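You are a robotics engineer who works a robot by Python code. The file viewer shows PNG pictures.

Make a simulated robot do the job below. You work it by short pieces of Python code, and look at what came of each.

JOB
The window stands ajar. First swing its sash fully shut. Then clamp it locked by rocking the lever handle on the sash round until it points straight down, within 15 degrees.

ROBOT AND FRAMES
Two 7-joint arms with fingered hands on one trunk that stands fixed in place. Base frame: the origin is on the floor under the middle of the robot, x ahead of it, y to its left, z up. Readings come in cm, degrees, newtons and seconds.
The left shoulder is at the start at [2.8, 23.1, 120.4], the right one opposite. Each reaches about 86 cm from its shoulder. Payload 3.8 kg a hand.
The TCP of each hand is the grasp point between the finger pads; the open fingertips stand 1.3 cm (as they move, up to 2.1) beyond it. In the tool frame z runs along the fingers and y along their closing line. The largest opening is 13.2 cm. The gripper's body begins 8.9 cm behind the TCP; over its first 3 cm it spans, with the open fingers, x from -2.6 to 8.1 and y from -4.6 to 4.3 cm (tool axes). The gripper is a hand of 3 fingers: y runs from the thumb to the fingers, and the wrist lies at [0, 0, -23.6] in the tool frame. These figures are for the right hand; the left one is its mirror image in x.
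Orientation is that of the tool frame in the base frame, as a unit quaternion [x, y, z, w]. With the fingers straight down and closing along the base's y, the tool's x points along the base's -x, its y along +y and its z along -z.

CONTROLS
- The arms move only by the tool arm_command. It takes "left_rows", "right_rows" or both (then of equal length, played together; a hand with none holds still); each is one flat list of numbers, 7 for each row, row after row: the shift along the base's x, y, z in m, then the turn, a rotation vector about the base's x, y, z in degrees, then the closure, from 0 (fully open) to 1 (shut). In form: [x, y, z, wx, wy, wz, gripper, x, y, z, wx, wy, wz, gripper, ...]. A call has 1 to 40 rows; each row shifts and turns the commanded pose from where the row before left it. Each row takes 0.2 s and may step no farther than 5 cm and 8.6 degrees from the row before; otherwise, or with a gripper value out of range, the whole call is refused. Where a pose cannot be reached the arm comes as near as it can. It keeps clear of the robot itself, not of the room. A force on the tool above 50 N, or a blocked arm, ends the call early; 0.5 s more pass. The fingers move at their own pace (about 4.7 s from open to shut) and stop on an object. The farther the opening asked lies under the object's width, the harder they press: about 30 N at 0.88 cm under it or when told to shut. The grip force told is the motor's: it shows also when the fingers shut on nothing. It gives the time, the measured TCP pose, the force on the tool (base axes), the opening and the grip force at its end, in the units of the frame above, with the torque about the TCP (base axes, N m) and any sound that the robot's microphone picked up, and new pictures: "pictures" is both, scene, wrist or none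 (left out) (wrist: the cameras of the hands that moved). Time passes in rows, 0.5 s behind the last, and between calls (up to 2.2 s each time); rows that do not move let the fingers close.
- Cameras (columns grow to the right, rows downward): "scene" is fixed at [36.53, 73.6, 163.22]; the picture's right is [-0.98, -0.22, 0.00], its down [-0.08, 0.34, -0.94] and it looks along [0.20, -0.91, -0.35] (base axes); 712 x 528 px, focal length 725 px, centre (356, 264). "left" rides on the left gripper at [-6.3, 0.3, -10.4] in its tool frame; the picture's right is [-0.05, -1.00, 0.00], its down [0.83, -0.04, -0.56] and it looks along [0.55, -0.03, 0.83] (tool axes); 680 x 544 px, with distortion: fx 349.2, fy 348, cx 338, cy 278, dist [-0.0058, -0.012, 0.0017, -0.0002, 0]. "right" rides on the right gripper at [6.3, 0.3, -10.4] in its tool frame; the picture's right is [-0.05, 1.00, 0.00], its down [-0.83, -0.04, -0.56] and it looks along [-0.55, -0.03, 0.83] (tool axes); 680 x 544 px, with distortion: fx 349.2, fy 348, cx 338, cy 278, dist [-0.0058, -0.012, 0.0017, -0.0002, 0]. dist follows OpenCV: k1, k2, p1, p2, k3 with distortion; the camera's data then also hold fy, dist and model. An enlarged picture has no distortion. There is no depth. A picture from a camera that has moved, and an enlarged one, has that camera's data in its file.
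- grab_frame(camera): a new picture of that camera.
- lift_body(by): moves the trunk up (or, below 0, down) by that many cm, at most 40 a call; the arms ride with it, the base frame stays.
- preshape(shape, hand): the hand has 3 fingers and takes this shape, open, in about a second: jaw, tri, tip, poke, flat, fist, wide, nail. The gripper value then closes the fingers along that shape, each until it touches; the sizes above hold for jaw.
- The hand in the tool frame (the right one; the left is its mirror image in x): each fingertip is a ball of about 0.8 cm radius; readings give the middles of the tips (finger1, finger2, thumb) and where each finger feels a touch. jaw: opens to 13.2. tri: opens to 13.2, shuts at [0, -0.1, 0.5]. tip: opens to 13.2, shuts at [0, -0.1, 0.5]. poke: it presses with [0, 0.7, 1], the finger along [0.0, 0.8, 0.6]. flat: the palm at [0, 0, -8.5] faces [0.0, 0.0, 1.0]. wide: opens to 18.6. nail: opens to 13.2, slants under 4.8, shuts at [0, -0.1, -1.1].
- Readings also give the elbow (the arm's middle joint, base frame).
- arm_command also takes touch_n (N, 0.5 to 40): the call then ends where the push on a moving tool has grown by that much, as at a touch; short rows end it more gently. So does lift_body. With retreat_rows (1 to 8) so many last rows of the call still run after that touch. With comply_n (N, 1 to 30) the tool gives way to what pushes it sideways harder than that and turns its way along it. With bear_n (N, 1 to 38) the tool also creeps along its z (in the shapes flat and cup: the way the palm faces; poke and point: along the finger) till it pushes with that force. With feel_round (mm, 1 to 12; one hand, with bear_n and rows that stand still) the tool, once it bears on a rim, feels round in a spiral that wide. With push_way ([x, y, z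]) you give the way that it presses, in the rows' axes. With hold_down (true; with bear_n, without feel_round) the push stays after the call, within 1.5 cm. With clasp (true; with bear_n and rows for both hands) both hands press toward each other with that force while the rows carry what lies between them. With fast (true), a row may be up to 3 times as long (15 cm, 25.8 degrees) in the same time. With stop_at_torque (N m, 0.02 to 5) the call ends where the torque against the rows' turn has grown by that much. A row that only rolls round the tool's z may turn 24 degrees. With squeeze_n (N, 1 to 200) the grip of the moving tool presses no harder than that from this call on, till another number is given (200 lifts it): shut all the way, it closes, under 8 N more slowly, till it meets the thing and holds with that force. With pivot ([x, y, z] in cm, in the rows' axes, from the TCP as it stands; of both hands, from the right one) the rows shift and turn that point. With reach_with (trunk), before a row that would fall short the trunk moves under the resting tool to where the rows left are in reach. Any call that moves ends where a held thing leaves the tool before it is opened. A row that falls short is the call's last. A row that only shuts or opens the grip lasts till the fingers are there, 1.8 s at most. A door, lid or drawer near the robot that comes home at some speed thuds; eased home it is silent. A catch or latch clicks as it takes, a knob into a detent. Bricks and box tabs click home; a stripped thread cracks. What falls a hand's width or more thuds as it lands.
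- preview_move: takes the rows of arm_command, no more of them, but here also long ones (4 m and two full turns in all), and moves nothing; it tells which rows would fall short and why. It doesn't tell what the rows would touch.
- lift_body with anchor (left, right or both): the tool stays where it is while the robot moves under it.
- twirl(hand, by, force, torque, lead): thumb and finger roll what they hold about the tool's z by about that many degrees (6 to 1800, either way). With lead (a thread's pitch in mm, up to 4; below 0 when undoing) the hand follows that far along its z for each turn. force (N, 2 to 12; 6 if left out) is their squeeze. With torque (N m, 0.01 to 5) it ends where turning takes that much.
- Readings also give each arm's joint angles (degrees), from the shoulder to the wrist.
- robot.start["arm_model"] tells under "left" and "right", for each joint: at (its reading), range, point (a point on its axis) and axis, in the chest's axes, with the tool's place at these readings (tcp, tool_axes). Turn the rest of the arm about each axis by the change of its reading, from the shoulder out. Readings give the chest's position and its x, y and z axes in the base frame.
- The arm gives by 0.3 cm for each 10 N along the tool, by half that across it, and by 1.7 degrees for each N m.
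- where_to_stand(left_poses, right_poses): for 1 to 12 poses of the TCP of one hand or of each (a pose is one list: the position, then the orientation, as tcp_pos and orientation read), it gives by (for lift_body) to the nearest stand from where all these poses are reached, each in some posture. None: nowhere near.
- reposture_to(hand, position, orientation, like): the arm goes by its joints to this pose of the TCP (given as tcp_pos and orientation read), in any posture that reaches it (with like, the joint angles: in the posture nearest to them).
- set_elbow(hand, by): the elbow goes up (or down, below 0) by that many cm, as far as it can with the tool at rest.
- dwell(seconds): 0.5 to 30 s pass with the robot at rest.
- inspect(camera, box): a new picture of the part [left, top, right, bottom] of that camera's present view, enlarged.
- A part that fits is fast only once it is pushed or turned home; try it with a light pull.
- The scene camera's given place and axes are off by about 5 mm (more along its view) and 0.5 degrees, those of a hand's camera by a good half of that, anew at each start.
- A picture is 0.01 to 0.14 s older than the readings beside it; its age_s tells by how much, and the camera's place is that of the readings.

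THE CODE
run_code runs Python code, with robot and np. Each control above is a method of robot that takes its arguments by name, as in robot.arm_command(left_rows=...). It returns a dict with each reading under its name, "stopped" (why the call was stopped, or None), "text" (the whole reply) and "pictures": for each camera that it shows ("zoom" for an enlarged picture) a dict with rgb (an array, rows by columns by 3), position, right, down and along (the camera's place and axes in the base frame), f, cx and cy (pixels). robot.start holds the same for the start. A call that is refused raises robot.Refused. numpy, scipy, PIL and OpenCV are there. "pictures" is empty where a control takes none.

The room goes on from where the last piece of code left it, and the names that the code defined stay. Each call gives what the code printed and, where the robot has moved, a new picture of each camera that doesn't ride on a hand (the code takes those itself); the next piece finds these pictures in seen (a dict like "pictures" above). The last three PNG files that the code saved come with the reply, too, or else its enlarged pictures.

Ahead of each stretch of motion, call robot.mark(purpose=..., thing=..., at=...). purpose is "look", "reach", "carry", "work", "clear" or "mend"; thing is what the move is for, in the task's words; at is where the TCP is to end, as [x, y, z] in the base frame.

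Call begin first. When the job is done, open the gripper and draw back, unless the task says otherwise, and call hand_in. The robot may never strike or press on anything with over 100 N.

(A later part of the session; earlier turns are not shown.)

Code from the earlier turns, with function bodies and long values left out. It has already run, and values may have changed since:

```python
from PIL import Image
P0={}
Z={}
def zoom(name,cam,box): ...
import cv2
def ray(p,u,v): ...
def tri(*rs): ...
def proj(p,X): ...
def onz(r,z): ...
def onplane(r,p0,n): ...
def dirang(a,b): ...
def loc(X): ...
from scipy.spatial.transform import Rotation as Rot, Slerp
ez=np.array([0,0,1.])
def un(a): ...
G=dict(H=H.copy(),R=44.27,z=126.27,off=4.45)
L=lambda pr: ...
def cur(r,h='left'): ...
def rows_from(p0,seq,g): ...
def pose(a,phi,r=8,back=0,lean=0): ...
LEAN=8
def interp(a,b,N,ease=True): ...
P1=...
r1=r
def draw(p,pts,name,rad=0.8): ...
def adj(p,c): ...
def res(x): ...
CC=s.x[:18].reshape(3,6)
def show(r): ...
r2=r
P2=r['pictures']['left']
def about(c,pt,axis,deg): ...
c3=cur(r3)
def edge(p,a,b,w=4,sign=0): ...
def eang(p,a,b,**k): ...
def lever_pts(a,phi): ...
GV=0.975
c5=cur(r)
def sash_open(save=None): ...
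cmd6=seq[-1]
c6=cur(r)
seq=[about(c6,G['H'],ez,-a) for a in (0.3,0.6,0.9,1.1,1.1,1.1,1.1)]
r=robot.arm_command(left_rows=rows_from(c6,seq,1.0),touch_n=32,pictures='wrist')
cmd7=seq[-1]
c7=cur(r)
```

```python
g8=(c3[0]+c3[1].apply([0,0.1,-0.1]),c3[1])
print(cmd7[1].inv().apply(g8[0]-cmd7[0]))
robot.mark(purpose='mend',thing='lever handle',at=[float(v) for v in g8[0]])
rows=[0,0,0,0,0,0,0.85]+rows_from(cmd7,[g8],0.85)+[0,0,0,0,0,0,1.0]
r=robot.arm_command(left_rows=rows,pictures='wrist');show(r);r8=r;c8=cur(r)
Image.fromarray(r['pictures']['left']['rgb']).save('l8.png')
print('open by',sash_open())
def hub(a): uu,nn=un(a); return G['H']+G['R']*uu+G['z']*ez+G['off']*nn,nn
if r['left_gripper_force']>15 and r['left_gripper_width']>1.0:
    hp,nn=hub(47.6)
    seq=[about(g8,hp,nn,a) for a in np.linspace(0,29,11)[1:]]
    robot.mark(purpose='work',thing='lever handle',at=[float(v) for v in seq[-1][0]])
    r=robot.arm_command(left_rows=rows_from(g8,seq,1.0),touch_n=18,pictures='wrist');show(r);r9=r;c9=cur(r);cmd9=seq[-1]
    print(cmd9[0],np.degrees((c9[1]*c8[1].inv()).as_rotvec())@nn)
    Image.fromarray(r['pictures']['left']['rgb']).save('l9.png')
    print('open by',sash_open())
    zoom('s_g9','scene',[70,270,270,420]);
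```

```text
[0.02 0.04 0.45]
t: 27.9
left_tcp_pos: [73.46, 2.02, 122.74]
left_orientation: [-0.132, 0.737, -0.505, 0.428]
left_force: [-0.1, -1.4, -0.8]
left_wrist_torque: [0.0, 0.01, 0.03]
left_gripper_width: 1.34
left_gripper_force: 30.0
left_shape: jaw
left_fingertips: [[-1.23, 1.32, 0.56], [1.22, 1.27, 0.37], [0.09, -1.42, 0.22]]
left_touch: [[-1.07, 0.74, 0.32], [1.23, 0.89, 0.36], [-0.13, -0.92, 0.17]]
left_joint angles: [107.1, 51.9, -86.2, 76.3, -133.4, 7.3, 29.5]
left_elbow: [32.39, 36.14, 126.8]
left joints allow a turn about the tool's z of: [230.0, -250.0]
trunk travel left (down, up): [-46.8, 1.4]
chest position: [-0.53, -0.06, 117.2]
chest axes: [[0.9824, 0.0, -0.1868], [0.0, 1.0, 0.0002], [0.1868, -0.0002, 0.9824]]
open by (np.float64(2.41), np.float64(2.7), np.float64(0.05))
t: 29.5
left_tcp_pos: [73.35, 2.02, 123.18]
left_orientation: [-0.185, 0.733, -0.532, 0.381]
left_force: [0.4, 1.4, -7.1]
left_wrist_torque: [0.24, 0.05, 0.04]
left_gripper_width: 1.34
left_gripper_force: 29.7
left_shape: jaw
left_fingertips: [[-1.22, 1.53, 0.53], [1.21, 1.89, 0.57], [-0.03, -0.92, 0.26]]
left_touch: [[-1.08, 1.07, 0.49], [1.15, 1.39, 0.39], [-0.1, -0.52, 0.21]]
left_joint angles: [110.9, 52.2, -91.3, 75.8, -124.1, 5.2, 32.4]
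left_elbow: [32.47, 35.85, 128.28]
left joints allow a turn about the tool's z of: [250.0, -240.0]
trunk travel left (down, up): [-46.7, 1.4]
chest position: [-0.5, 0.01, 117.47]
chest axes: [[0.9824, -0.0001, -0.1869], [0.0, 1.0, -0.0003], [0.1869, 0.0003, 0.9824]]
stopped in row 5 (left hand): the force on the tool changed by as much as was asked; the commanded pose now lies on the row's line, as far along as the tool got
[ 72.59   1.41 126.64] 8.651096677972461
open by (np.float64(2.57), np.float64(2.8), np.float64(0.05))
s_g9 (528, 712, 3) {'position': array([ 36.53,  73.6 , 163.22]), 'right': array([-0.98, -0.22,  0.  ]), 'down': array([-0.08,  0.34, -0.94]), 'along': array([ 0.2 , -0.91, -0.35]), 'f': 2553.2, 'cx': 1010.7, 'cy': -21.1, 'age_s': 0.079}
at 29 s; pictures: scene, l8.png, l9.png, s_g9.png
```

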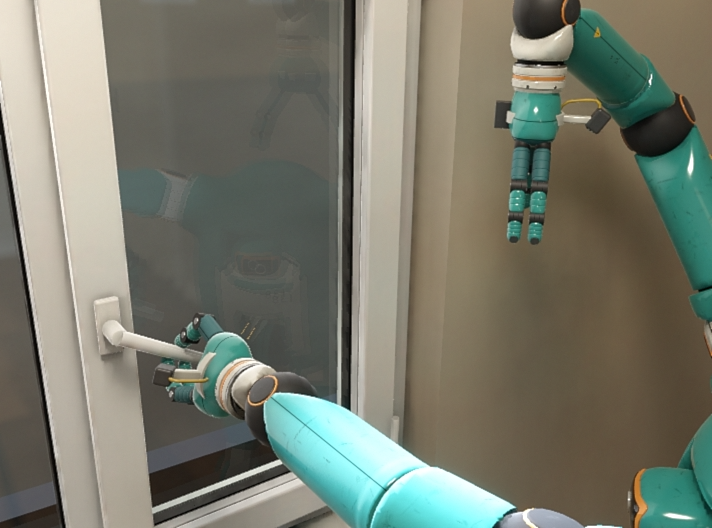

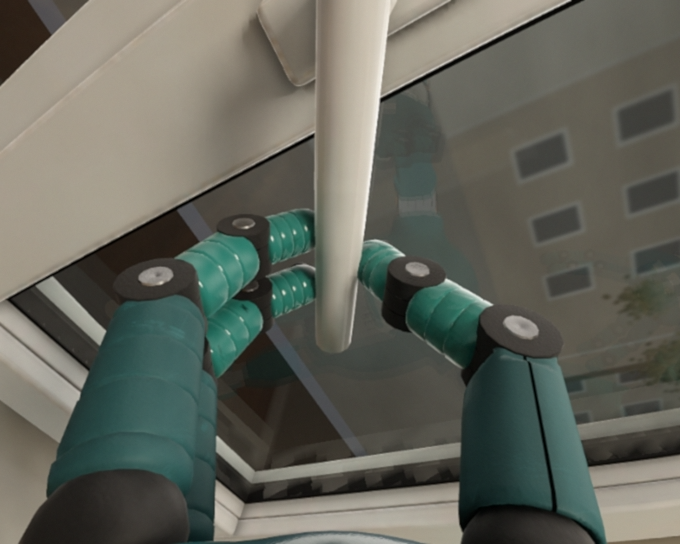

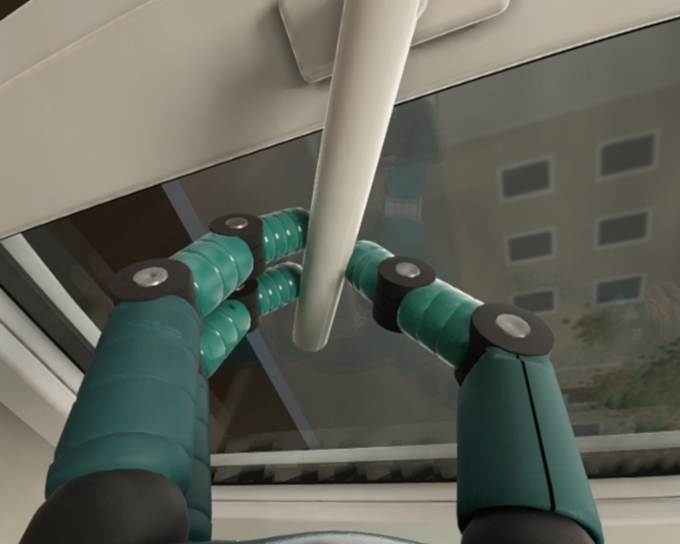

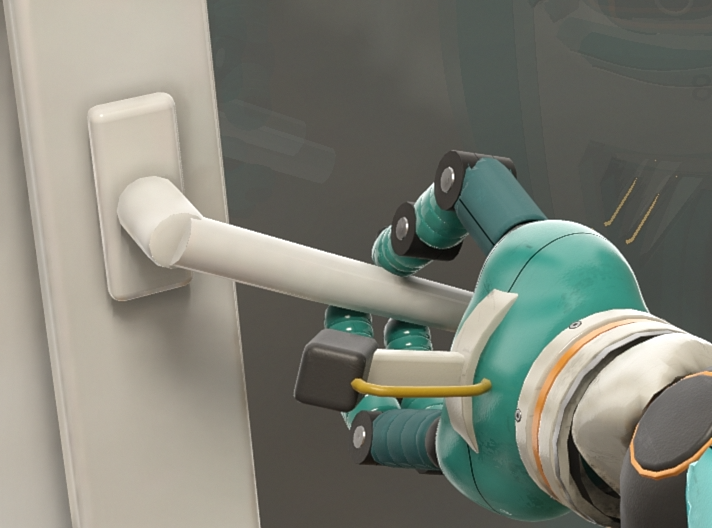

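```python
def lever_ang(p,e1,e2,a,cc=None):
    hp,nn=hub(a);uu=un(a)[0];out=[]
    q=adj(p,cc) if cc is not None else p
    E=[]
    for (A_,B_,sg_) in (e1,e2):
        A2,B2,e=edge(p,A_,B_,sign=sg_,w=6);E.append((A2,B2))
        d=onplane(ray(q,*B2),hp,nn)-onplane(ray(q,*A2),hp,nn)
        out.append((round(float(np.degrees(np.arctan2(-d[2],-d@uu))),2),round(float(e),2)))
    return out
print('s_g3',lever_ang(Z['s_g3'],((290,220),(395,248),1),((290,264),(350,278),-1),47.6,CC[0]))
print('s_g9',lever_ang(Z['s_g9'],((242,229),(368,262),1),((242,282),(314,299),-1),48.0,CC[0]))
def rel(p,l1,l2,s):
    # lever against the stile's edge, in the wrist picture
    hp,nn=hub(47.8);uu=un(47.8)[0]
    def ang(A_,B_,sg_,pl):
        A2,B2,e=edge(p,A_,B_,sign=sg_,w=5);d=onplane(ray(p,*B2),pl,nn)-onplane(ray(p,*A2),pl,nn);return round(float(np.degrees(np.arctan2(-d[2],-d@uu))),2),round(float(e),2)
    return ang(*l1,hp),ang(*l2,hp),ang(*s,hp-4*nn)
print(rel(r8['pictures']['left'],((315,145),(315,205),-1),((377,112),(365,230),1),((385,96),(565,4),-1)))
print(rel(r9['pictures']['left'],((320,142),(311,205),-1),((390,115),(360,235),1),((400,102),(670,23),-1)))
zoom('r_g9','right',[420,390,540,486]);
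Image.fromarray(cv2.resize(P1['rgb'][0:140,60:340],None,fx=3,fy=3,interpolation=cv2.INTER_CUBIC)).save('a.png')
k=Z['s_keeper']['rgb'].astype(float); Image.fromarray(np.clip((k-120)*3,0,255).astype(np.uint8)).save('b.png')
```

```text
s_g3 [(30.97, 0.09), (30.13, 0.06)]
s_g9 [(30.97, 0.08), (30.21, 0.08)]
((29.11, 0.12), (30.49, 0.08), (-90.16, 0.19))
((29.35, 0.09), (30.44, 0.06), (-90.3, 0.35))
r_g9 (545, 680, 3) {'position': array([ 28.15, -13.44, 149.1 ]), 'right': array([0.05, 1.  , 0.  ]), 'down': array([ 0.83, -0.04,  0.56]), 'along': array([ 0.56, -0.03, -0.83]), 'f': 1947.6, 'cx': -456.9, 'cy': -626.4, 'age_s': 0.044}
at 29 s; pictures: r_g9.png, a.png, b.png
```

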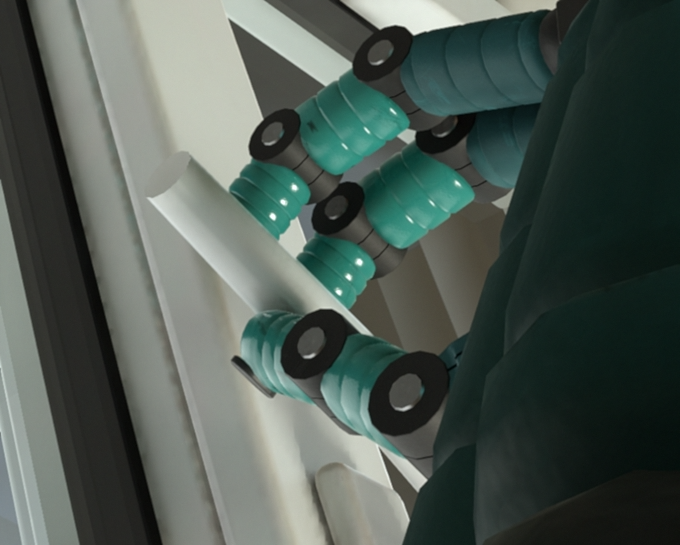

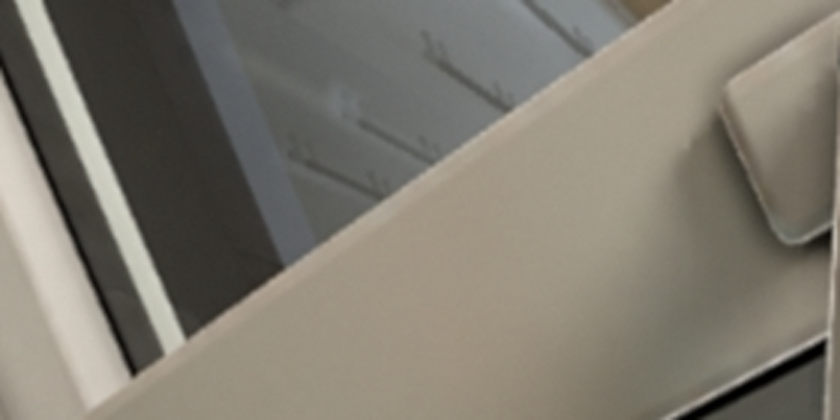

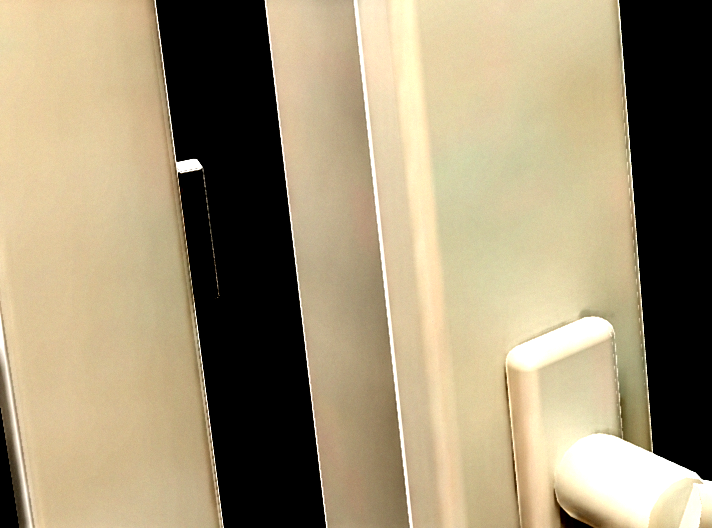

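```python
hp,nn=hub(47.6)
g9=(g8[0]+g8[1].apply([0,0,0.0]),g8[1])
seq=[about(g9,hp,nn,a) for a in (2,-2,-6,-9,-9,-9)]
robot.mark(purpose='work',thing='lever handle',at=[float(v) for v in seq[-1][0]])
r=robot.arm_command(left_rows=rows_from(c9,seq,1.0),pictures='wrist');show(r);r10=r;c10=cur(r);cmd10=seq[-1]
print(cmd10[0],np.degrees((c10[1]*c8[1].inv()).as_rotvec())@nn)
Image.fromarray(r['pictures']['left']['rgb']).save('l10.png')
print('open by',sash_open())
zoom('s_g10','scene',[70,270,270,420]);
```

```text
t: 30.9
left_tcp_pos: [73.42, 2.03, 122.73]
left_orientation: [-0.078, 0.736, -0.478, 0.473]
left_force: [-2.6, -2.0, 9.7]
left_mean force: [-1.3, -2.18, 10.66]
left_wrist_torque: [-0.27, 0.23, -0.05]
left_gripper_width: 1.34
left_gripper_force: 30.8
left_shape: jaw
left_fingertips: [[-1.22, 1.53, 0.53], [1.2, 1.28, 0.41], [-0.01, -1.35, 0.32]]
left_touch: [[-1.3, 0.95, 0.29], [1.08, 0.69, 0.3], [0.07, -0.86, 0.21]]
left_joint angles: [104.0, 51.9, -82.0, 77.0, -139.1, 8.4, 23.4]
left_elbow: [32.61, 36.75, 125.39]
left joints allow a turn about the tool's z of: [220.0, -260.0]
trunk travel left (down, up): [-46.7, 1.4]
chest position: [-0.67, 0.12, 117.32]
chest axes: [[0.9827, 0.0001, -0.1852], [0.0, 1.0, 0.0003], [0.1852, -0.0003, 0.9827]]
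[ 73.79   2.72 121.79] -8.540213900781962
open by (np.float64(2.82), np.float64(2.9), np.float64(0.05))
s_g10 (528, 712, 3) {'position': array([ 36.53,  73.6 , 163.22]), 'right': array([-0.98, -0.22,  0.  ]), 'down': array([-0.08,  0.34, -0.94]), 'along': array([ 0.2 , -0.91, -0.35]), 'f': 2553.2, 'cx': 1010.7, 'cy': -21.1, 'age_s': 0.107}
at 31 s; pictures: scene, l10.png, s_g10.png
```

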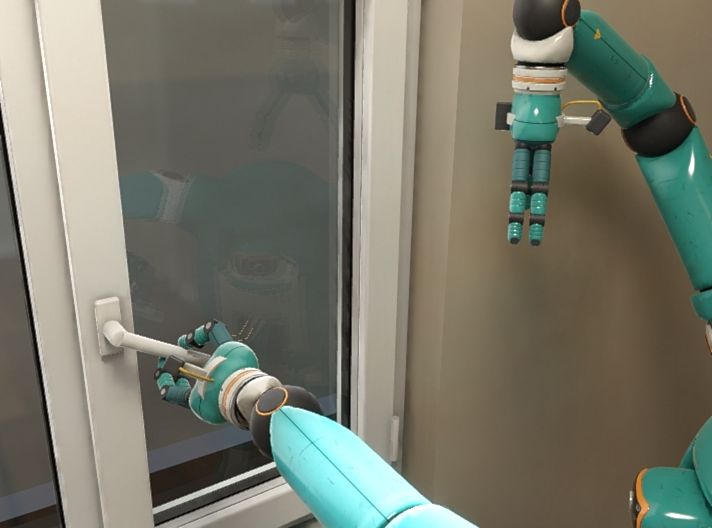

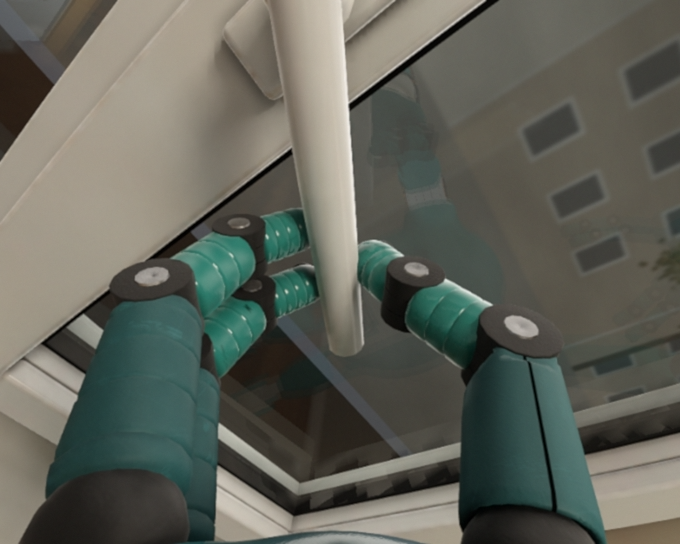

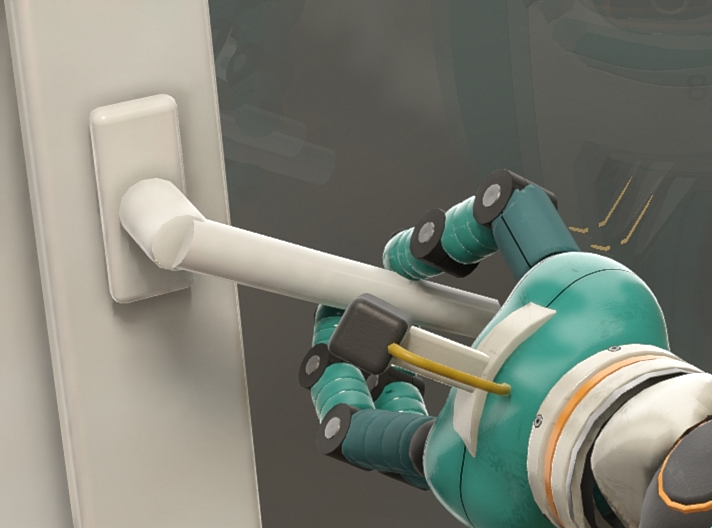

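```python
RG=9.7
g11=(c3[0]+c3[1].apply([RG-8,0.1,-0.45]),c3[1])
est=(cmd10[0]+0.45*(c10[0]-cmd10[0]),cmd10[1])
robot.mark(purpose='mend',thing='lever handle',at=[float(v) for v in g11[0]])
rows=rows_from(est,[(c10[0],Slerp([0,1],Rot.concatenate([est[1],g11[1]]))(0.7))],0.8)+[0,0,0,0,0,0,0.8]
mid=(c10[0],Slerp([0,1],Rot.concatenate([est[1],g11[1]]))(0.7))
rows+=rows_from(mid,interp(mid,g11,3),0.8)
r=robot.arm_command(left_rows=rows,pictures='wrist');show(r);r11=r;c11=cur(r)
print('err',c11[1].inv().apply(g11[0]-c11[0]),np.degrees((g11[1]*c11[1].inv()).as_rotvec()))
Image.fromarray(r['pictures']['left']['rgb']).save('l11.png')
print('open by',sash_open())
p=zoom('s_g11','scene',[70,270,270,420]);print(lever_ang(p,((242,231),(368,264),1),((242,284),(314,301),-1),48.2,CC[0]))
```

```text
t: 32.4
left_tcp_pos: [72.1, 1.57, 121.75]
left_orientation: [-0.133, 0.736, -0.506, 0.428]
left_force: [0.8, 0.4, -0.4]
left_wrist_torque: [0.02, 0.01, -0.03]
left_gripper_width: 2.78
left_gripper_force: 0.0
left_shape: jaw
left_fingertips: [[-1.2, 2.12, 0.55], [1.23, 2.19, 0.53], [-0.05, -2.34, 0.33]]
left_joint angles: [101.2, 52.6, -77.6, 81.1, -136.9, 12.5, 27.2]
left_elbow: [32.59, 37.23, 124.04]
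left joints allow a turn about the tool's z of: [230.0, -250.0]
trunk travel left (down, up): [-46.7, 1.4]
chest position: [-0.6, -0.05, 117.27]
chest axes: [[0.9823, 0.0, -0.1871], [0.0, 1.0, -0.0001], [0.1871, 0.0001, 0.9823]]
err [ 0.05 -0.33  0.06] [ 0.36 -0.21  0.03]
open by (np.float64(2.76), np.float64(2.6), np.float64(0.05))
s_g11 (528, 712, 3) {'position': array([ 36.53,  73.6 , 163.22]), 'right': array([-0.98, -0.22,  0.  ]), 'down': array([-0.08,  0.34, -0.94]), 'along': array([ 0.2 , -0.91, -0.35]), 'f': 2553.2, 'cx': 1010.7, 'cy': -21.1, 'age_s': 0.088}
[(30.97, 0.09), (30.28, 0.07)]
at 32 s; pictures: scene, l11.png, s_g11.png
```

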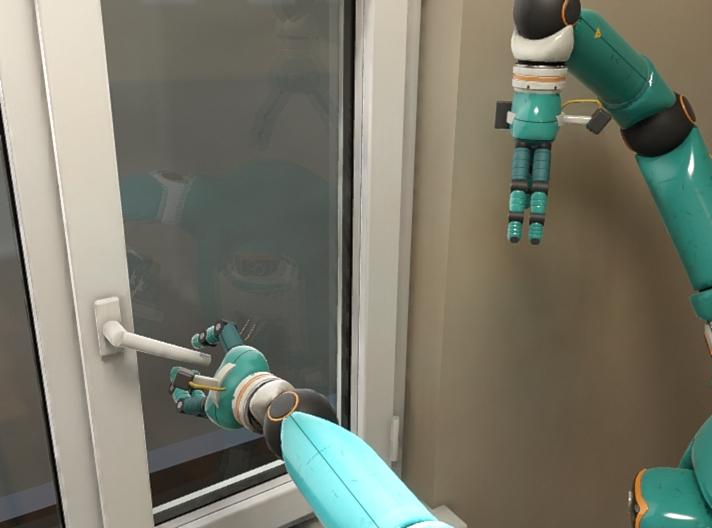

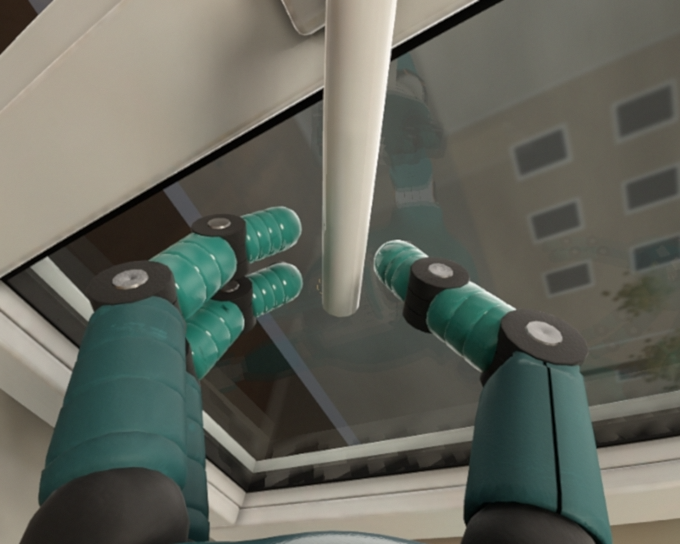

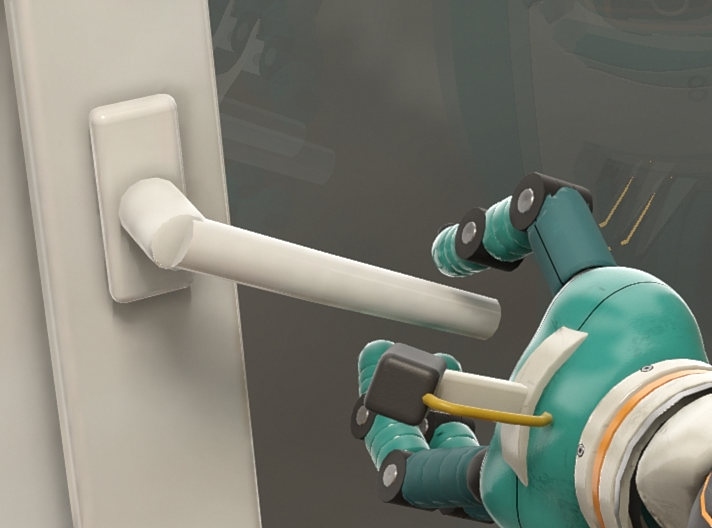

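```python
hp,nn=hub(48.1)
def lead(c,v): return (c[0]+c[1].apply(v),c[1])
seq=[lead(about(g11,hp,nn,a),[0,-l,0]) for a,l in zip((0,0.5,1.5,4,6.5,9,11.5,14,16.5,19,21.5),(0.45,0.85,1.2,1.2,1.2,1.2,1.2,1.2,1.2,1.2,1.2))]
robot.mark(purpose='work',thing='lever handle',at=[float(v) for v in seq[-1][0]])
r=robot.arm_command(left_rows=rows_from(c11,[g11],0.82)+[0,0,0,0,0,0,1.0]);show(r)
r=robot.arm_command(left_rows=rows_from(g11,seq,1.0),touch_n=28,pictures='wrist');show(r);r12=r;c12=cur(r);cmd12=seq[-1]
print(cmd12[0],np.degrees((c12[1]*g11[1].inv()).as_rotvec())@nn)
Image.fromarray(r['pictures']['left']['rgb']).save('l12.png')
print('open by',sash_open())
zoom('s_g12','scene',[70,270,270,420]);
```

```text
t: 34.4
left_tcp_pos: [71.99, 1.25, 121.9]
left_orientation: [-0.128, 0.738, -0.503, 0.432]
left_force: [1.4, 0.2, -0.1]
left_wrist_torque: [0.01, -0.02, 0.02]
left_gripper_width: 1.47
left_gripper_force: 30.1
left_shape: jaw
left_fingertips: [[-1.18, 1.39, 0.54], [1.2, 1.34, 0.5], [-0.01, -1.41, 0.19]]
left_touch: [[-1.19, 0.88, 0.54], [1.07, 0.8, 0.54], [0.0, -0.91, 0.38]]
left_joint angles: [101.5, 52.5, -77.6, 81.3, -137.0, 13.0, 26.8]
left_elbow: [32.91, 37.32, 124.18]
left joints allow a turn about the tool's z of: [230.0, -250.0]
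trunk travel left (down, up): [-46.7, 1.4]
chest position: [-0.58, -0.07, 117.27]
chest axes: [[0.9823, 0.0, -0.1872], [0.0, 1.0, 0.0001], [0.1872, -0.0001, 0.9823]]
t: 37.2
left_tcp_pos: [71.54, 1.59, 123.41]
left_orientation: [-0.234, 0.732, -0.546, 0.333]
left_force: [-9.3, 10.0, -14.0]
left_wrist_torque: [0.24, 0.13, -0.07]
left_gripper_width: 1.0
left_gripper_force: 19.0
left_shape: jaw
left_fingertips: [[-1.15, 0.8, 0.12], [1.2, 1.07, 0.28], [0.05, 0.54, -0.7]]
left_touch: [[-0.59, 0.75, 0.61], [1.41, 0.91, 0.98], -]
left_joint angles: [110.8, 54.0, -88.2, 80.2, -114.9, 10.1, 30.4]
left_elbow: [31.69, 36.73, 128.16]
left joints allow a turn about the tool's z of: [260.0, -220.0]
trunk travel left (down, up): [-46.7, 1.4]
chest position: [-0.41, 0.19, 117.17]
chest axes: [[0.9821, -0.0003, -0.1886], [0.0, 1.0, -0.0016], [0.1886, 0.0016, 0.9821]]
stopped in row 11 (left hand): the force on the tool changed by as much as was asked; the commanded pose now lies on the row's line, as far along as the tool got
[ 71.24   0.24 126.56] 16.644741155526866
open by (np.float64(2.18), np.float64(2.4), np.float64(0.05))
s_g12 (528, 712, 3) {'position': array([ 36.53,  73.6 , 163.22]), 'right': array([-0.98, -0.22,  0.  ]), 'down': array([-0.08,  0.34, -0.94]), 'along': array([ 0.2 , -0.91, -0.35]), 'f': 2553.2, 'cx': 1010.7, 'cy': -21.1, 'age_s': 0.089}
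at 38 s; pictures: scene, l12.png, s_g12.png
```

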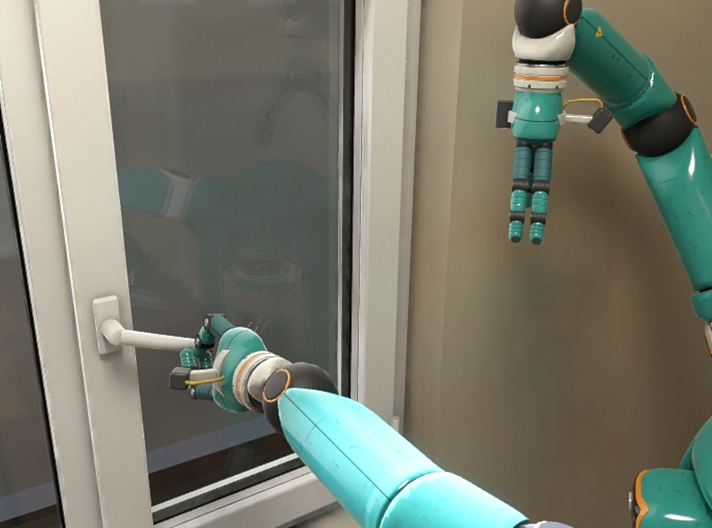

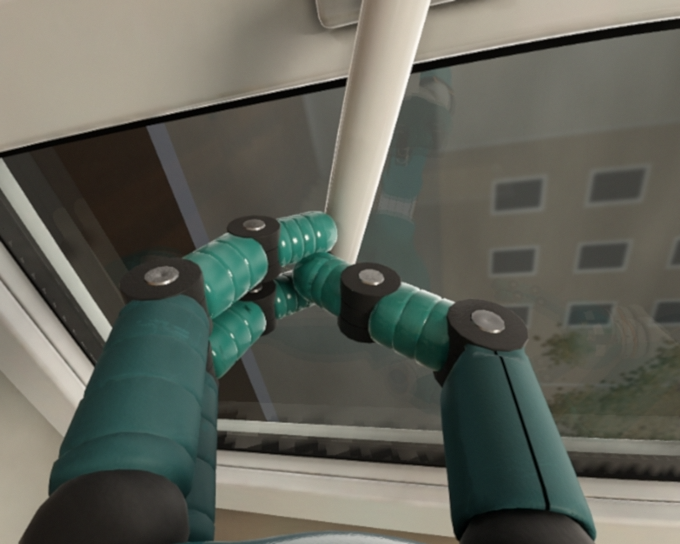

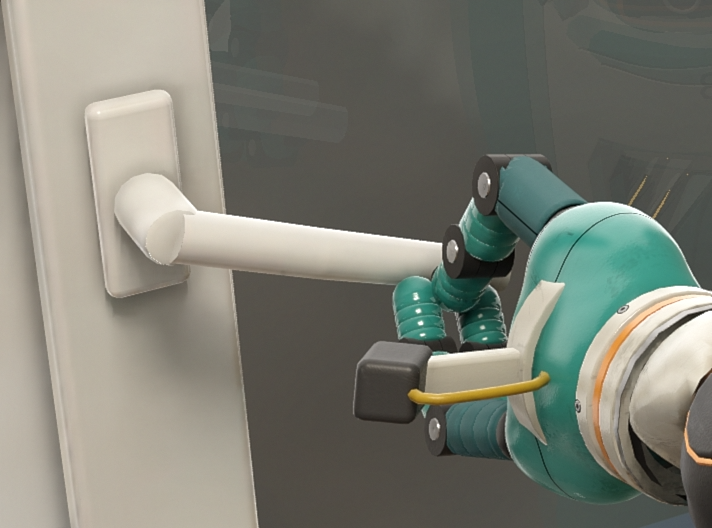

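```python
print(lever_ang(Z['s_g12'],((242,217),(400,236),1),((242,270),(385,284),-1),47.6,CC[0]))
def tool_pt(P,c,uv,x):
    o,d=ray(P,*uv);o=c[1].inv().apply(o-c[0]);d=c[1].inv().apply(d);return o+d*(x-o[0])/d[0]
for nm,P,rr,th,fi in [('13.2',P0['left'],robot.start,[(563,278),(580,345)],[(94,229),(62,296)]),('6.3',P1,r1,[(485,274),(585,346)],[(163,225),(80,289)]),('2.8',r11['pictures']['left'],r11,[(439,269),(543,333)],[(218,223),(128,279)]),('1.4',P2,r2,[(412,268),(516,326)],[(237,223),(148,277)])]:
    c=cur(rr)
    for lab,uv,x,tip in (('thumb',th,-1.1,rr['left_fingertips'][2]),('finger',fi,-2.3,rr['left_fingertips'][0])):
        J=[np.array(tip)]+[tool_pt(P,c,q,x) for q in uv]
        print(nm,lab,[j[1:] for j in J],[(round(float(np.degrees(np.arctan2((J[i]-J[i+1])[1],(J[i]-J[i+1])[2])))),round(float(np.linalg.norm((J[i]-J[i+1])[1:])),2)) for i in (0,1)])
zoom('r_g12','right',[410,390,560,510]);
```

```text
[(22.87, 0.13), (21.49, 0.26)]
13.2 thumb [array([-7.5 ,  0.34]), array([-6.3 , -2.25]), array([-5.19, -4.99])] [(-25, 2.85), (-22, 2.96)]
13.2 finger [array([7.43, 0.44]), array([ 6.02, -2.93]), array([ 5.08, -5.55])] [(23, 3.65), (20, 2.79)]
6.3 thumb [array([-4.09,  0.45]), array([-4.33, -2.15]), array([-5.59, -4.99])] [(5, 2.61), (24, 3.11)]
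6.3 finger [array([3.99, 0.48]), array([ 4.49, -2.35]), array([ 4.87, -5.22])] [(-10, 2.88), (-8, 2.89)]
2.8 thumb [array([-2.34,  0.33]), array([-3.07, -1.91]), array([-4.84, -4.53])] [(18, 2.36), (34, 3.16)]
2.8 finger [array([2.12, 0.55]), array([ 3.08, -2.  ]), array([ 4.09, -4.73])] [(-21, 2.73), (-20, 2.9)]
1.4 thumb [array([-1.29,  0.24]), array([-2.17, -1.85]), array([-4.22, -4.26])] [(23, 2.27), (40, 3.17)]
1.4 finger [array([1.45, 0.46]), array([ 2.76, -1.9 ]), array([ 3.91, -4.61])] [(-29, 2.7), (-23, 2.94)]
r_g12 (545, 680, 3) {'position': array([ 28.02, -13.38, 149.09]), 'right': array([ 0.05,  1.  , -0.  ]), 'down': array([ 0.83, -0.04,  0.56]), 'along': array([ 0.56, -0.03, -0.83]), 'f': 1550.4, 'cx': -318.9, 'cy': -498.6, 'age_s': 0.02}
at 38 s; pictures: r_g12.png
```

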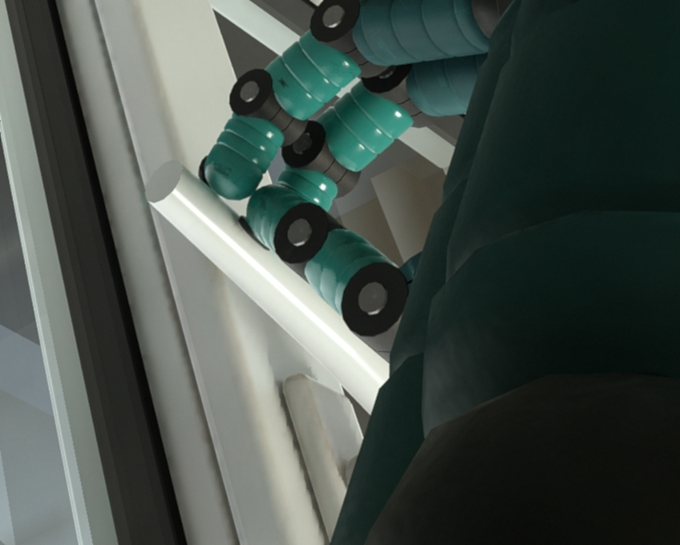

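```python
def hpose(a,phi,v,r=RG,lean=LEAN):
    p,R=pose(a,phi,r=r,lean=lean);return p-R.apply(v),R
print('lever in tool now',c12[1].inv().apply(pose(47.6,21.7,r=RG)[0]-c12[0]))
print('check r11',c11[1].inv().apply(pose(48.16,30,r=RG)[0]-c11[0]),' r6',c6[1].inv().apply(pose(47.6,30)[0]-c6[0]))
F=np.array(r12['left_force']);est=(c12[0]-0.05*F,c12[1])
t13=hpose(47.6,20,[0,1.2,-0.5])
GO=1-7/13.2
robot.mark(purpose='mend',thing='lever handle',at=[float(v) for v in t13[0]])
rows=rows_from(est,[c12],GO)+[0,0,0,0,0,0,GO]+rows_from(c12,interp(c12,t13,4),GO)
r=robot.arm_command(left_rows=rows,pictures='wrist');show(r);r13=r;c13=cur(r)
print('lever in tool',c13[1].inv().apply(pose(47.6,21.7,r=RG)[0]-c13[0]),np.degrees((t13[1]*c13[1].inv()).as_rotvec()))
Image.fromarray(r['pictures']['left']['rgb']).save('l13.png')
print('open by',sash_open())
zoom('s_g13','scene',[70,270,270,420]);
```

```text
lever in tool now [ 0.52 -0.17  1.3 ]
check r11 [ 0.15 -0.39  0.48]  r6 [ 0.   -0.1   1.55]
t: 39.9
left_tcp_pos: [71.89, -0.88, 124.57]
left_orientation: [-0.193, 0.72, -0.546, 0.383]
left_force: [0.3, 0.2, 0.2]
left_wrist_torque: [0.02, 0.02, -0.02]
left_gripper_width: 6.96
left_gripper_force: 0.1
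left_shape: jaw
left_fingertips: [[-1.2, 4.25, 0.48], [1.2, 4.35, 0.51], [-0.08, -4.38, 0.42]]
left_joint angles: [103.9, 50.1, -76.2, 79.3, -131.3, 14.8, 32.3]
left_elbow: [33.3, 35.78, 125.1]
left joints allow a turn about the tool's z of: [250.0, -230.0]
trunk travel left (down, up): [-46.7, 1.4]
chest position: [-0.4, -0.01, 117.24]
chest axes: [[0.9821, 0.0, -0.1886], [0.0, 1.0, 0.0], [0.1886, 0.0, 0.9821]]
lever in tool [-0.55  1.71 -0.42] [0.84 0.8  0.28]
open by (np.float64(2.21), np.float64(2.0), np.float64(0.05))
s_g13 (528, 712, 3) {'position': array([ 36.53,  73.6 , 163.22]), 'right': array([-0.98, -0.22,  0.  ]), 'down': array([-0.08,  0.34, -0.94]), 'along': array([ 0.2 , -0.91, -0.35]), 'f': 2553.2, 'cx': 1010.7, 'cy': -21.1, 'age_s': 0.101}
at 40 s; pictures: scene, l13.png, s_g13.png
```

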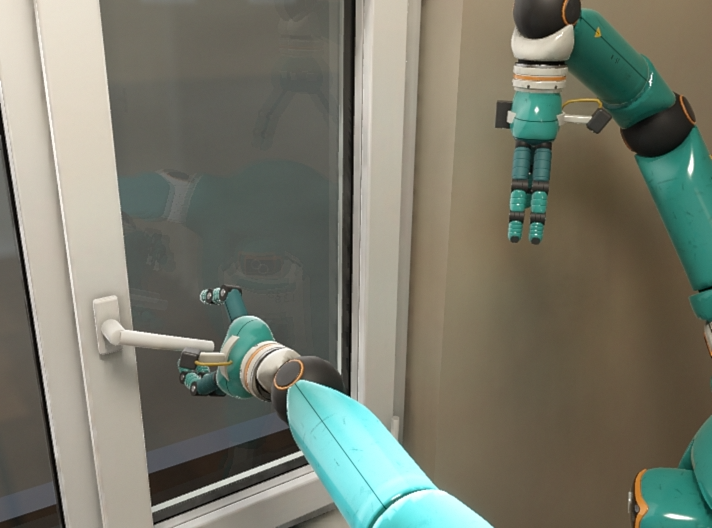

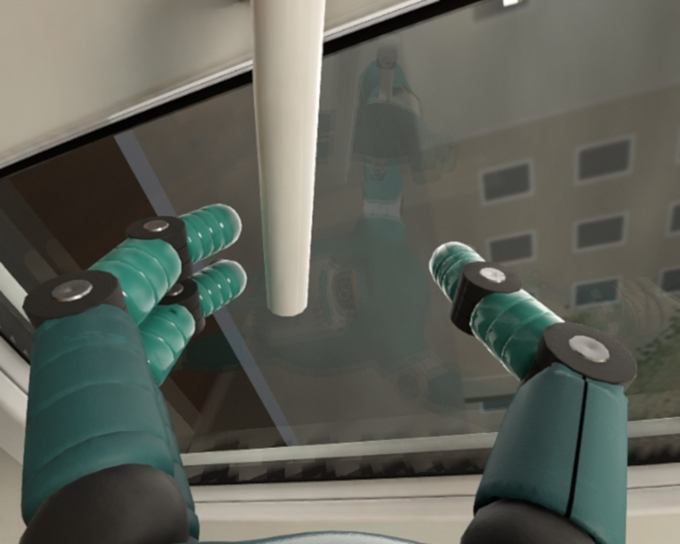

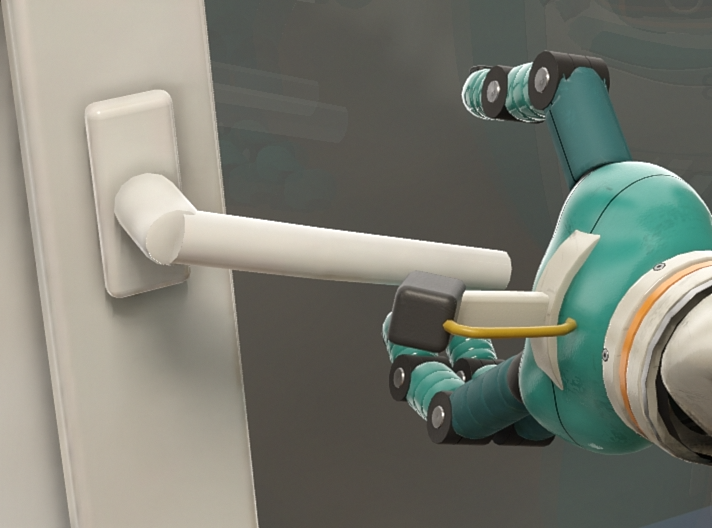

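```python
seq=[hpose(47.6,ph,[0,2.8+l,-1.0+0.14*l]) for ph,l in [(21,-0.6),(21,-0.1),(21,0.4),(21,0.9),(21,1.3),(20,1.6)]+[(ph,1.6) for ph in np.linspace(20,1,8)[1:]]]
robot.mark(purpose='work',thing='lever handle',at=[float(v) for v in seq[-1][0]])
r=robot.arm_command(left_rows=rows_from(c13,seq,GO),touch_n=34,pictures='wrist');show(r);r14=r;c14=cur(r);cmd14=seq[-1]
print('defl',c14[1].inv().apply(c14[0]-cmd14[0]),np.degrees((c14[1]*cmd14[1].inv()).as_rotvec()),'F tool',c14[1].inv().apply(r['left_force']))
Image.fromarray(r['pictures']['left']['rgb']).save('l14.png')
print('open by',sash_open())
zoom('s_g14','scene',[70,250,270,400]);
```

```text
t: 43.2
left_tcp_pos: [73.05, -0.98, 129.41]
left_orientation: [-0.3, 0.695, -0.598, 0.264]
left_force: [-2.0, -3.6, -30.2]
left_wrist_torque: [-0.27, -0.19, 0.01]
left_gripper_width: 6.82
left_gripper_force: 0.1
left_shape: jaw
left_fingertips: [[-1.27, 4.1, 0.53], [1.15, 4.17, 0.48], [-0.08, -4.38, 0.42]]
left_touch: [[-1.11, 4.08, -0.52], [1.22, 4.26, -0.51], -]
left_joint angles: [115.1, 49.4, -85.6, 70.2, -79.7, 12.2, 9.3]
left_elbow: [32.49, 33.6, 130.22]
left joints allow a turn about the tool's z of: [180.0, -290.0]
trunk travel left (down, up): [-46.7, 1.4]
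chest position: [-0.2, 0.01, 117.16]
chest axes: [[0.9811, 0.0001, -0.1937], [0.0, 1.0, 0.0004], [0.1937, -0.0004, 0.9811]]
defl [-0.38  1.43  0.38] [-0.14  0.64 -0.5 ] F tool [ 4.24 29.7   5.37]
open by (np.float64(2.42), np.float64(2.8), np.float64(0.05))
s_g14 (528, 712, 3) {'position': array([ 36.53,  73.6 , 163.22]), 'right': array([-0.98, -0.22,  0.  ]), 'down': array([-0.08,  0.34, -0.94]), 'along': array([ 0.2 , -0.91, -0.35]), 'f': 2553.2, 'cx': 1010.7, 'cy': 49.3, 'age_s': 0.082}
at 43 s; pictures: scene, l14.png, s_g14.png
```

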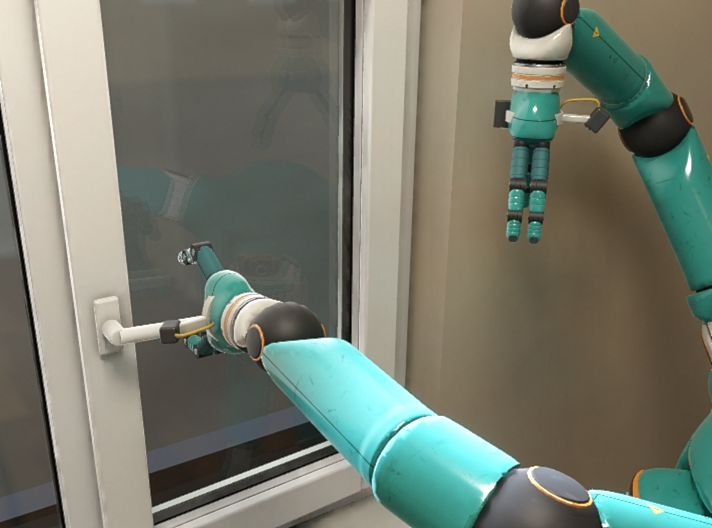

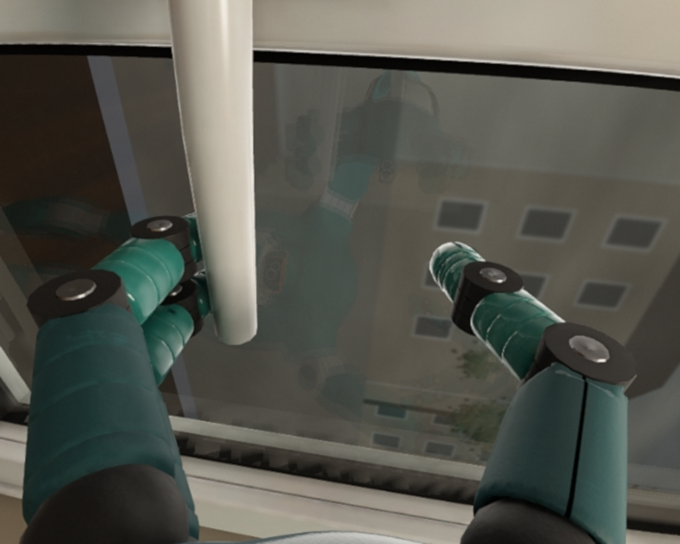

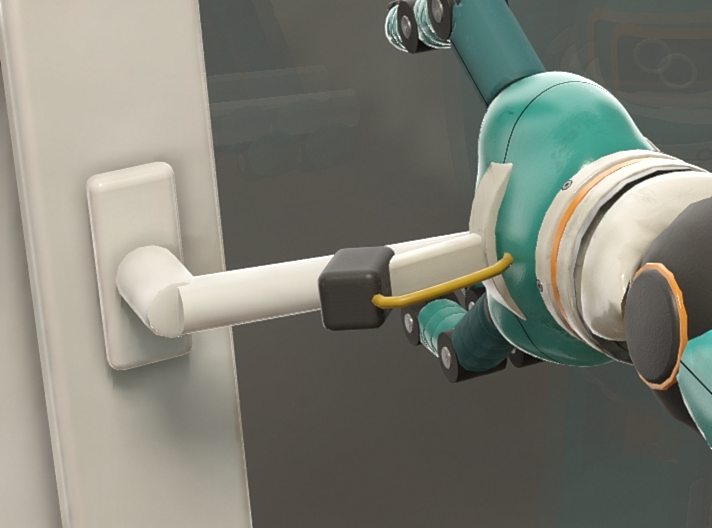

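```python
la=lever_ang(Z['s_g14'],((235,269),(322,257),1),((242,323),(314,310),-1),47.8,CC[0]);print(la)
ph0=float(np.mean([la[0][0],la[1][0]]))-0.55;print(ph0)
assert abs(ph0)<4
seq=[hpose(47.8,ph0,v) for v in ([0,3.2,-0.95],[0,2.0,-1.0],[0,1.0,-0.4],[0,0.3,0.7],[0,0,1.8],[0,0,2.4])]
robot.mark(purpose='reach',thing='window sash',at=[float(v) for v in seq[-1][0]])
r=robot.arm_command(left_rows=rows_from(cmd14,seq,[GO,GO,0.6,0.7,0.8,GV])+[0,0,0,0,0,0,GV]);show(r);c=cur(r)
print('lever in tool',c[1].inv().apply(pose(47.8,ph0,r=RG)[0]-c[0]))
s0=hpose(47.8,ph0,[0,0,1.6])
seq=[s0]+[about(s0,G['H'],ez,-a) for a in (0.6,1.2,1.7,2.2,2.6,3.0,3.4,3.4,3.4)]
robot.mark(purpose='work',thing='window sash',at=[float(v) for v in seq[-1][0]])
r=robot.arm_command(left_rows=rows_from(c,seq,GV),touch_n=24,pictures='wrist');show(r);r15=r;c15=cur(r);cmd15=seq[-1]
print('defl',c15[1].inv().apply(c15[0]-cmd15[0]),'F tool',c15[1].inv().apply(r['left_force']))
Image.fromarray(r['pictures']['left']['rgb']).save('l15.png')
print('open by',sash_open('r15.png'))
zoom('s_g15','scene',[70,250,270,400]);
```

```text
[(5.7, 0.1), (4.81, 0.2)]
4.705
Traceback (most recent call last):
  File "code30", line 3, in <module>
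    assert abs(ph0)<4
           ^^^^^^^^^^
AssertionError
at 43 s; pictures: none, as the robot has not moved
```

```python
P14=r14['pictures']['left']
print(rel(P14,((174,62),(190,190),-1),((254,72),(256,310),1),((265,49),(670,76),-1)))
print('lever in tool',[c14[1].inv().apply(pose(47.8,ph,r=RG)[0]-c14[0]) for ph in (0,4.7)])
print([proj(P14,pose(47.8,ph,r=12)[0]) for ph in (0,2,4.7)])
zoom('r_g14','right',[410,420,560,540]);
```

```text
((3.59, 0.32), (4.36, 0.1), (-90.25, 0.54))
lever in tool [array([ 0.37,  2.82, -1.27]), array([ 0.34,  3.61, -1.15])]
[array([257.4, 333.7]), array([246.23, 332.02]), array([231.2, 329.3])]
r_g14 (545, 680, 3) {'position': array([ 28.19, -13.58, 149.17]), 'right': array([0.05, 1.  , 0.  ]), 'down': array([ 0.83, -0.04,  0.56]), 'along': array([ 0.56, -0.03, -0.83]), 'f': 1536.3, 'cx': -314.6, 'cy': -626.9, 'age_s': 0.014}
at 43 s; pictures: r_g14.png
```

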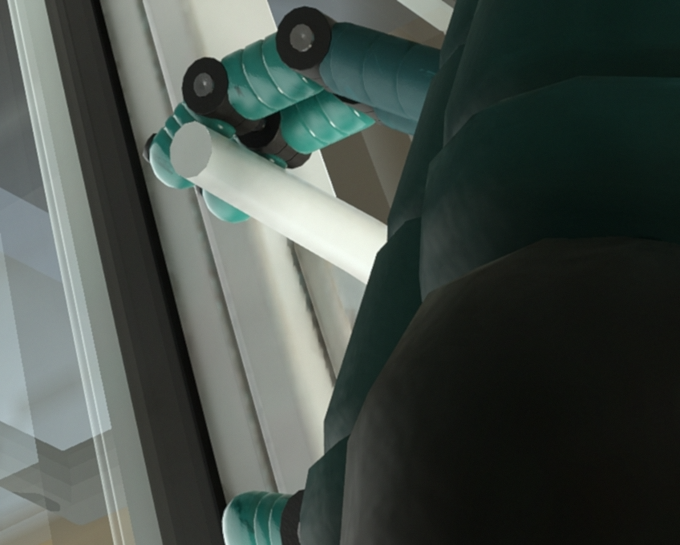

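```python
hp,nn=hub(47.6)
seq=[about(cmd14,hp,nn,a) for a in (1.8,3.6)]
robot.mark(purpose='work',thing='lever handle',at=[float(v) for v in seq[-1][0]])
r=robot.arm_command(left_rows=rows_from(cmd14,seq,GO),touch_n=10,pictures='wrist');show(r);r15=r;c15=cur(r);cmd15=seq[-1]
print('defl',c15[1].inv().apply(c15[0]-cmd15[0]),'F tool',c15[1].inv().apply(r['left_force']))
P15=r['pictures']['left'];Image.fromarray(P15['rgb']).save('l15.png')
print(rel(P15,((174,62),(190,190),-1),((254,75),(256,310),1),((265,49),(670,76),-1)))
print('open by',sash_open())
```

```text
t: 44.1
left_tcp_pos: [73.15, -0.87, 130.04]
left_orientation: [-0.318, 0.687, -0.606, 0.245]
left_force: [-1.6, -3.5, -29.9]
left_wrist_torque: [-0.29, -0.24, 0.04]
left_gripper_width: 6.72
left_gripper_force: 0.1
left_shape: jaw
left_fingertips: [[-1.17, 3.98, 0.44], [1.18, 4.14, 0.5], [-0.08, -4.38, 0.42]]
left_touch: [[-1.07, 4.05, -0.67], [1.15, 4.25, -0.48], -]
left_joint angles: [114.0, 49.0, -82.7, 68.6, -76.4, 14.3, 7.5]
left_elbow: [32.62, 33.57, 129.64]
left joints allow a turn about the tool's z of: [180.0, -280.0]
trunk travel left (down, up): [-46.7, 1.4]
chest position: [-0.22, -0.01, 117.16]
chest axes: [[0.9811, 0.0001, -0.1936], [0.0, 1.0, 0.0005], [0.1936, -0.0005, 0.9811]]
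defl [-0.33  1.39  0.37] F tool [ 2.19 29.55  5.57]
((-0.41, 0.32), (0.35, 0.16), (-93.23, 1.51))
open by (np.float64(2.43), np.float64(2.8), np.float64(0.05))
at 44 s; pictures: scene, l15.png
```

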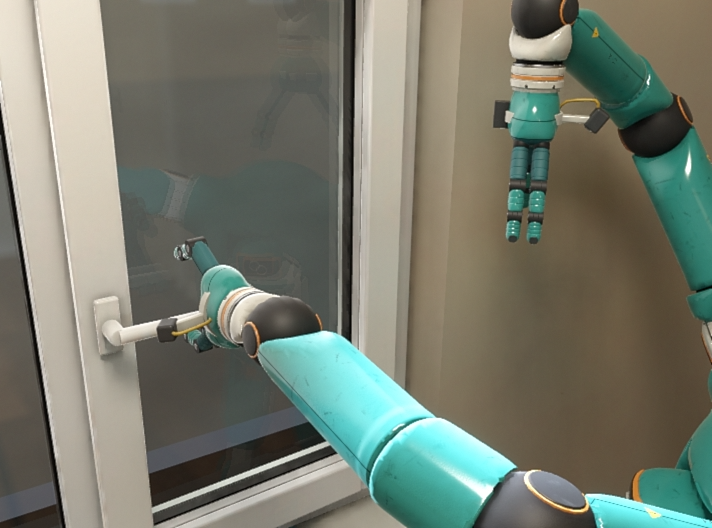

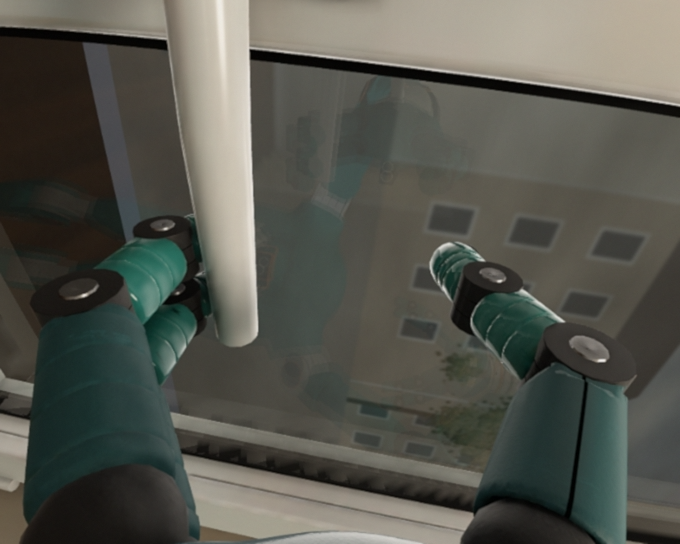

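```python
ph0=0.6
seq=[hpose(47.8,ph0,v) for v in ([0,3.5,-0.95],[0,2.0,-1.0],[0,1.0,-0.4],[0,0.3,0.7],[0,0,1.8],[0,0,2.4])]
robot.mark(purpose='reach',thing='window sash',at=[float(v) for v in seq[-1][0]])
r=robot.arm_command(left_rows=rows_from(cmd15,seq,[GO,GO,0.6,0.7,0.8,GV])+[0,0,0,0,0,0,GV]);show(r);c=cur(r)
print('lever in tool',c[1].inv().apply(pose(47.8,ph0,r=RG)[0]-c[0]))
s0=hpose(47.8,ph0,[0,0,1.6])
seq=[s0]+[about(s0,G['H'],ez,-a) for a in (0.6,1.2,1.7,2.2,2.6,3.0,3.4,3.4,3.4)]
robot.mark(purpose='work',thing='window sash',at=[float(v) for v in seq[-1][0]])
r=robot.arm_command(left_rows=rows_from(c,seq,GV),touch_n=24,pictures='wrist');show(r);r16=r;c16=cur(r);cmd16=seq[-1]
print('defl',c16[1].inv().apply(c16[0]-cmd16[0]),'F tool',c16[1].inv().apply(r['left_force']))
Image.fromarray(r['pictures']['left']['rgb']).save('l16.png')
print('open by',sash_open('r16.png'))
zoom('s_g16','scene',[70,250,270,400]);
```

```text
t: 46.8
left_tcp_pos: [69.83, 1.62, 126.92]
left_orientation: [-0.304, 0.69, -0.599, 0.269]
left_force: [0.1, -0.5, -0.8]
left_wrist_torque: [0.02, 0.01, -0.03]
left_gripper_width: 1.09
left_gripper_force: 0.0
left_shape: jaw
left_fingertips: [[-1.2, 1.33, 0.51], [1.15, 1.57, 0.46], [-0.05, -1.2, 0.42]]
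left_joint angles: [112.4, 57.1, -86.1, 83.7, -115.1, 10.5, 44.3]
left_elbow: [31.06, 38.1, 129.23]
left joints allow a turn about the tool's z of: [270.0, -210.0]
trunk travel left (down, up): [-46.7, 1.4]
chest position: [-0.41, 0.05, 117.16]
chest axes: [[0.9816, 0.0, -0.1908], [0.0, 1.0, 0.0], [0.1908, 0.0, 0.9816]]
lever in tool [ 0.09 -0.12  2.47]
t: 49.4
left_tcp_pos: [71.74, 0.08, 127.04]
left_orientation: [-0.283, 0.701, -0.604, 0.251]
left_force: [-4.7, 4.7, 0.6]
left_mean force: [-5.33, 4.41, 0.05]
left_wrist_torque: [0.02, 0.08, 0.04]
left_gripper_width: 0.56
left_gripper_force: 4.8
left_shape: jaw
left_fingertips: [[-1.18, 1.1, 0.45], [1.17, 0.96, 0.51], [0.01, -0.91, 0.33]]
left_touch: [[-1.32, 0.71, 1.13], [0.86, 0.74, 1.1], [0.02, -0.43, 0.91]]
left_joint angles: [109.1, 51.7, -80.3, 73.6, -75.3, 12.4, -0.3]
left_elbow: [32.97, 35.98, 127.6]
left joints allow a turn about the tool's z of: [170.0, -300.0]
trunk travel left (down, up): [-46.7, 1.4]
chest position: [-0.47, 0.04, 117.16]
chest axes: [[0.9815, -0.0001, -0.1914], [0.0, 1.0, -0.0006], [0.1914, 0.0006, 0.9815]]
defl [ 0.05 -0.05 -0.48] F tool [ 0.06  0.36 -6.66]
open by (np.float64(0.03), np.float64(0.2), np.float64(0.06))
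s_g16 (528, 712, 3) {'position': array([ 36.53,  73.6 , 163.22]), 'right': array([-0.98, -0.22,  0.  ]), 'down': array([-0.08,  0.34, -0.94]), 'along': array([ 0.2 , -0.91, -0.35]), 'f': 2553.2, 'cx': 1010.7, 'cy': 49.3, 'age_s': 0.072}
at 49 s; pictures: scene, l16.png, r16.png, s_g16.png
```

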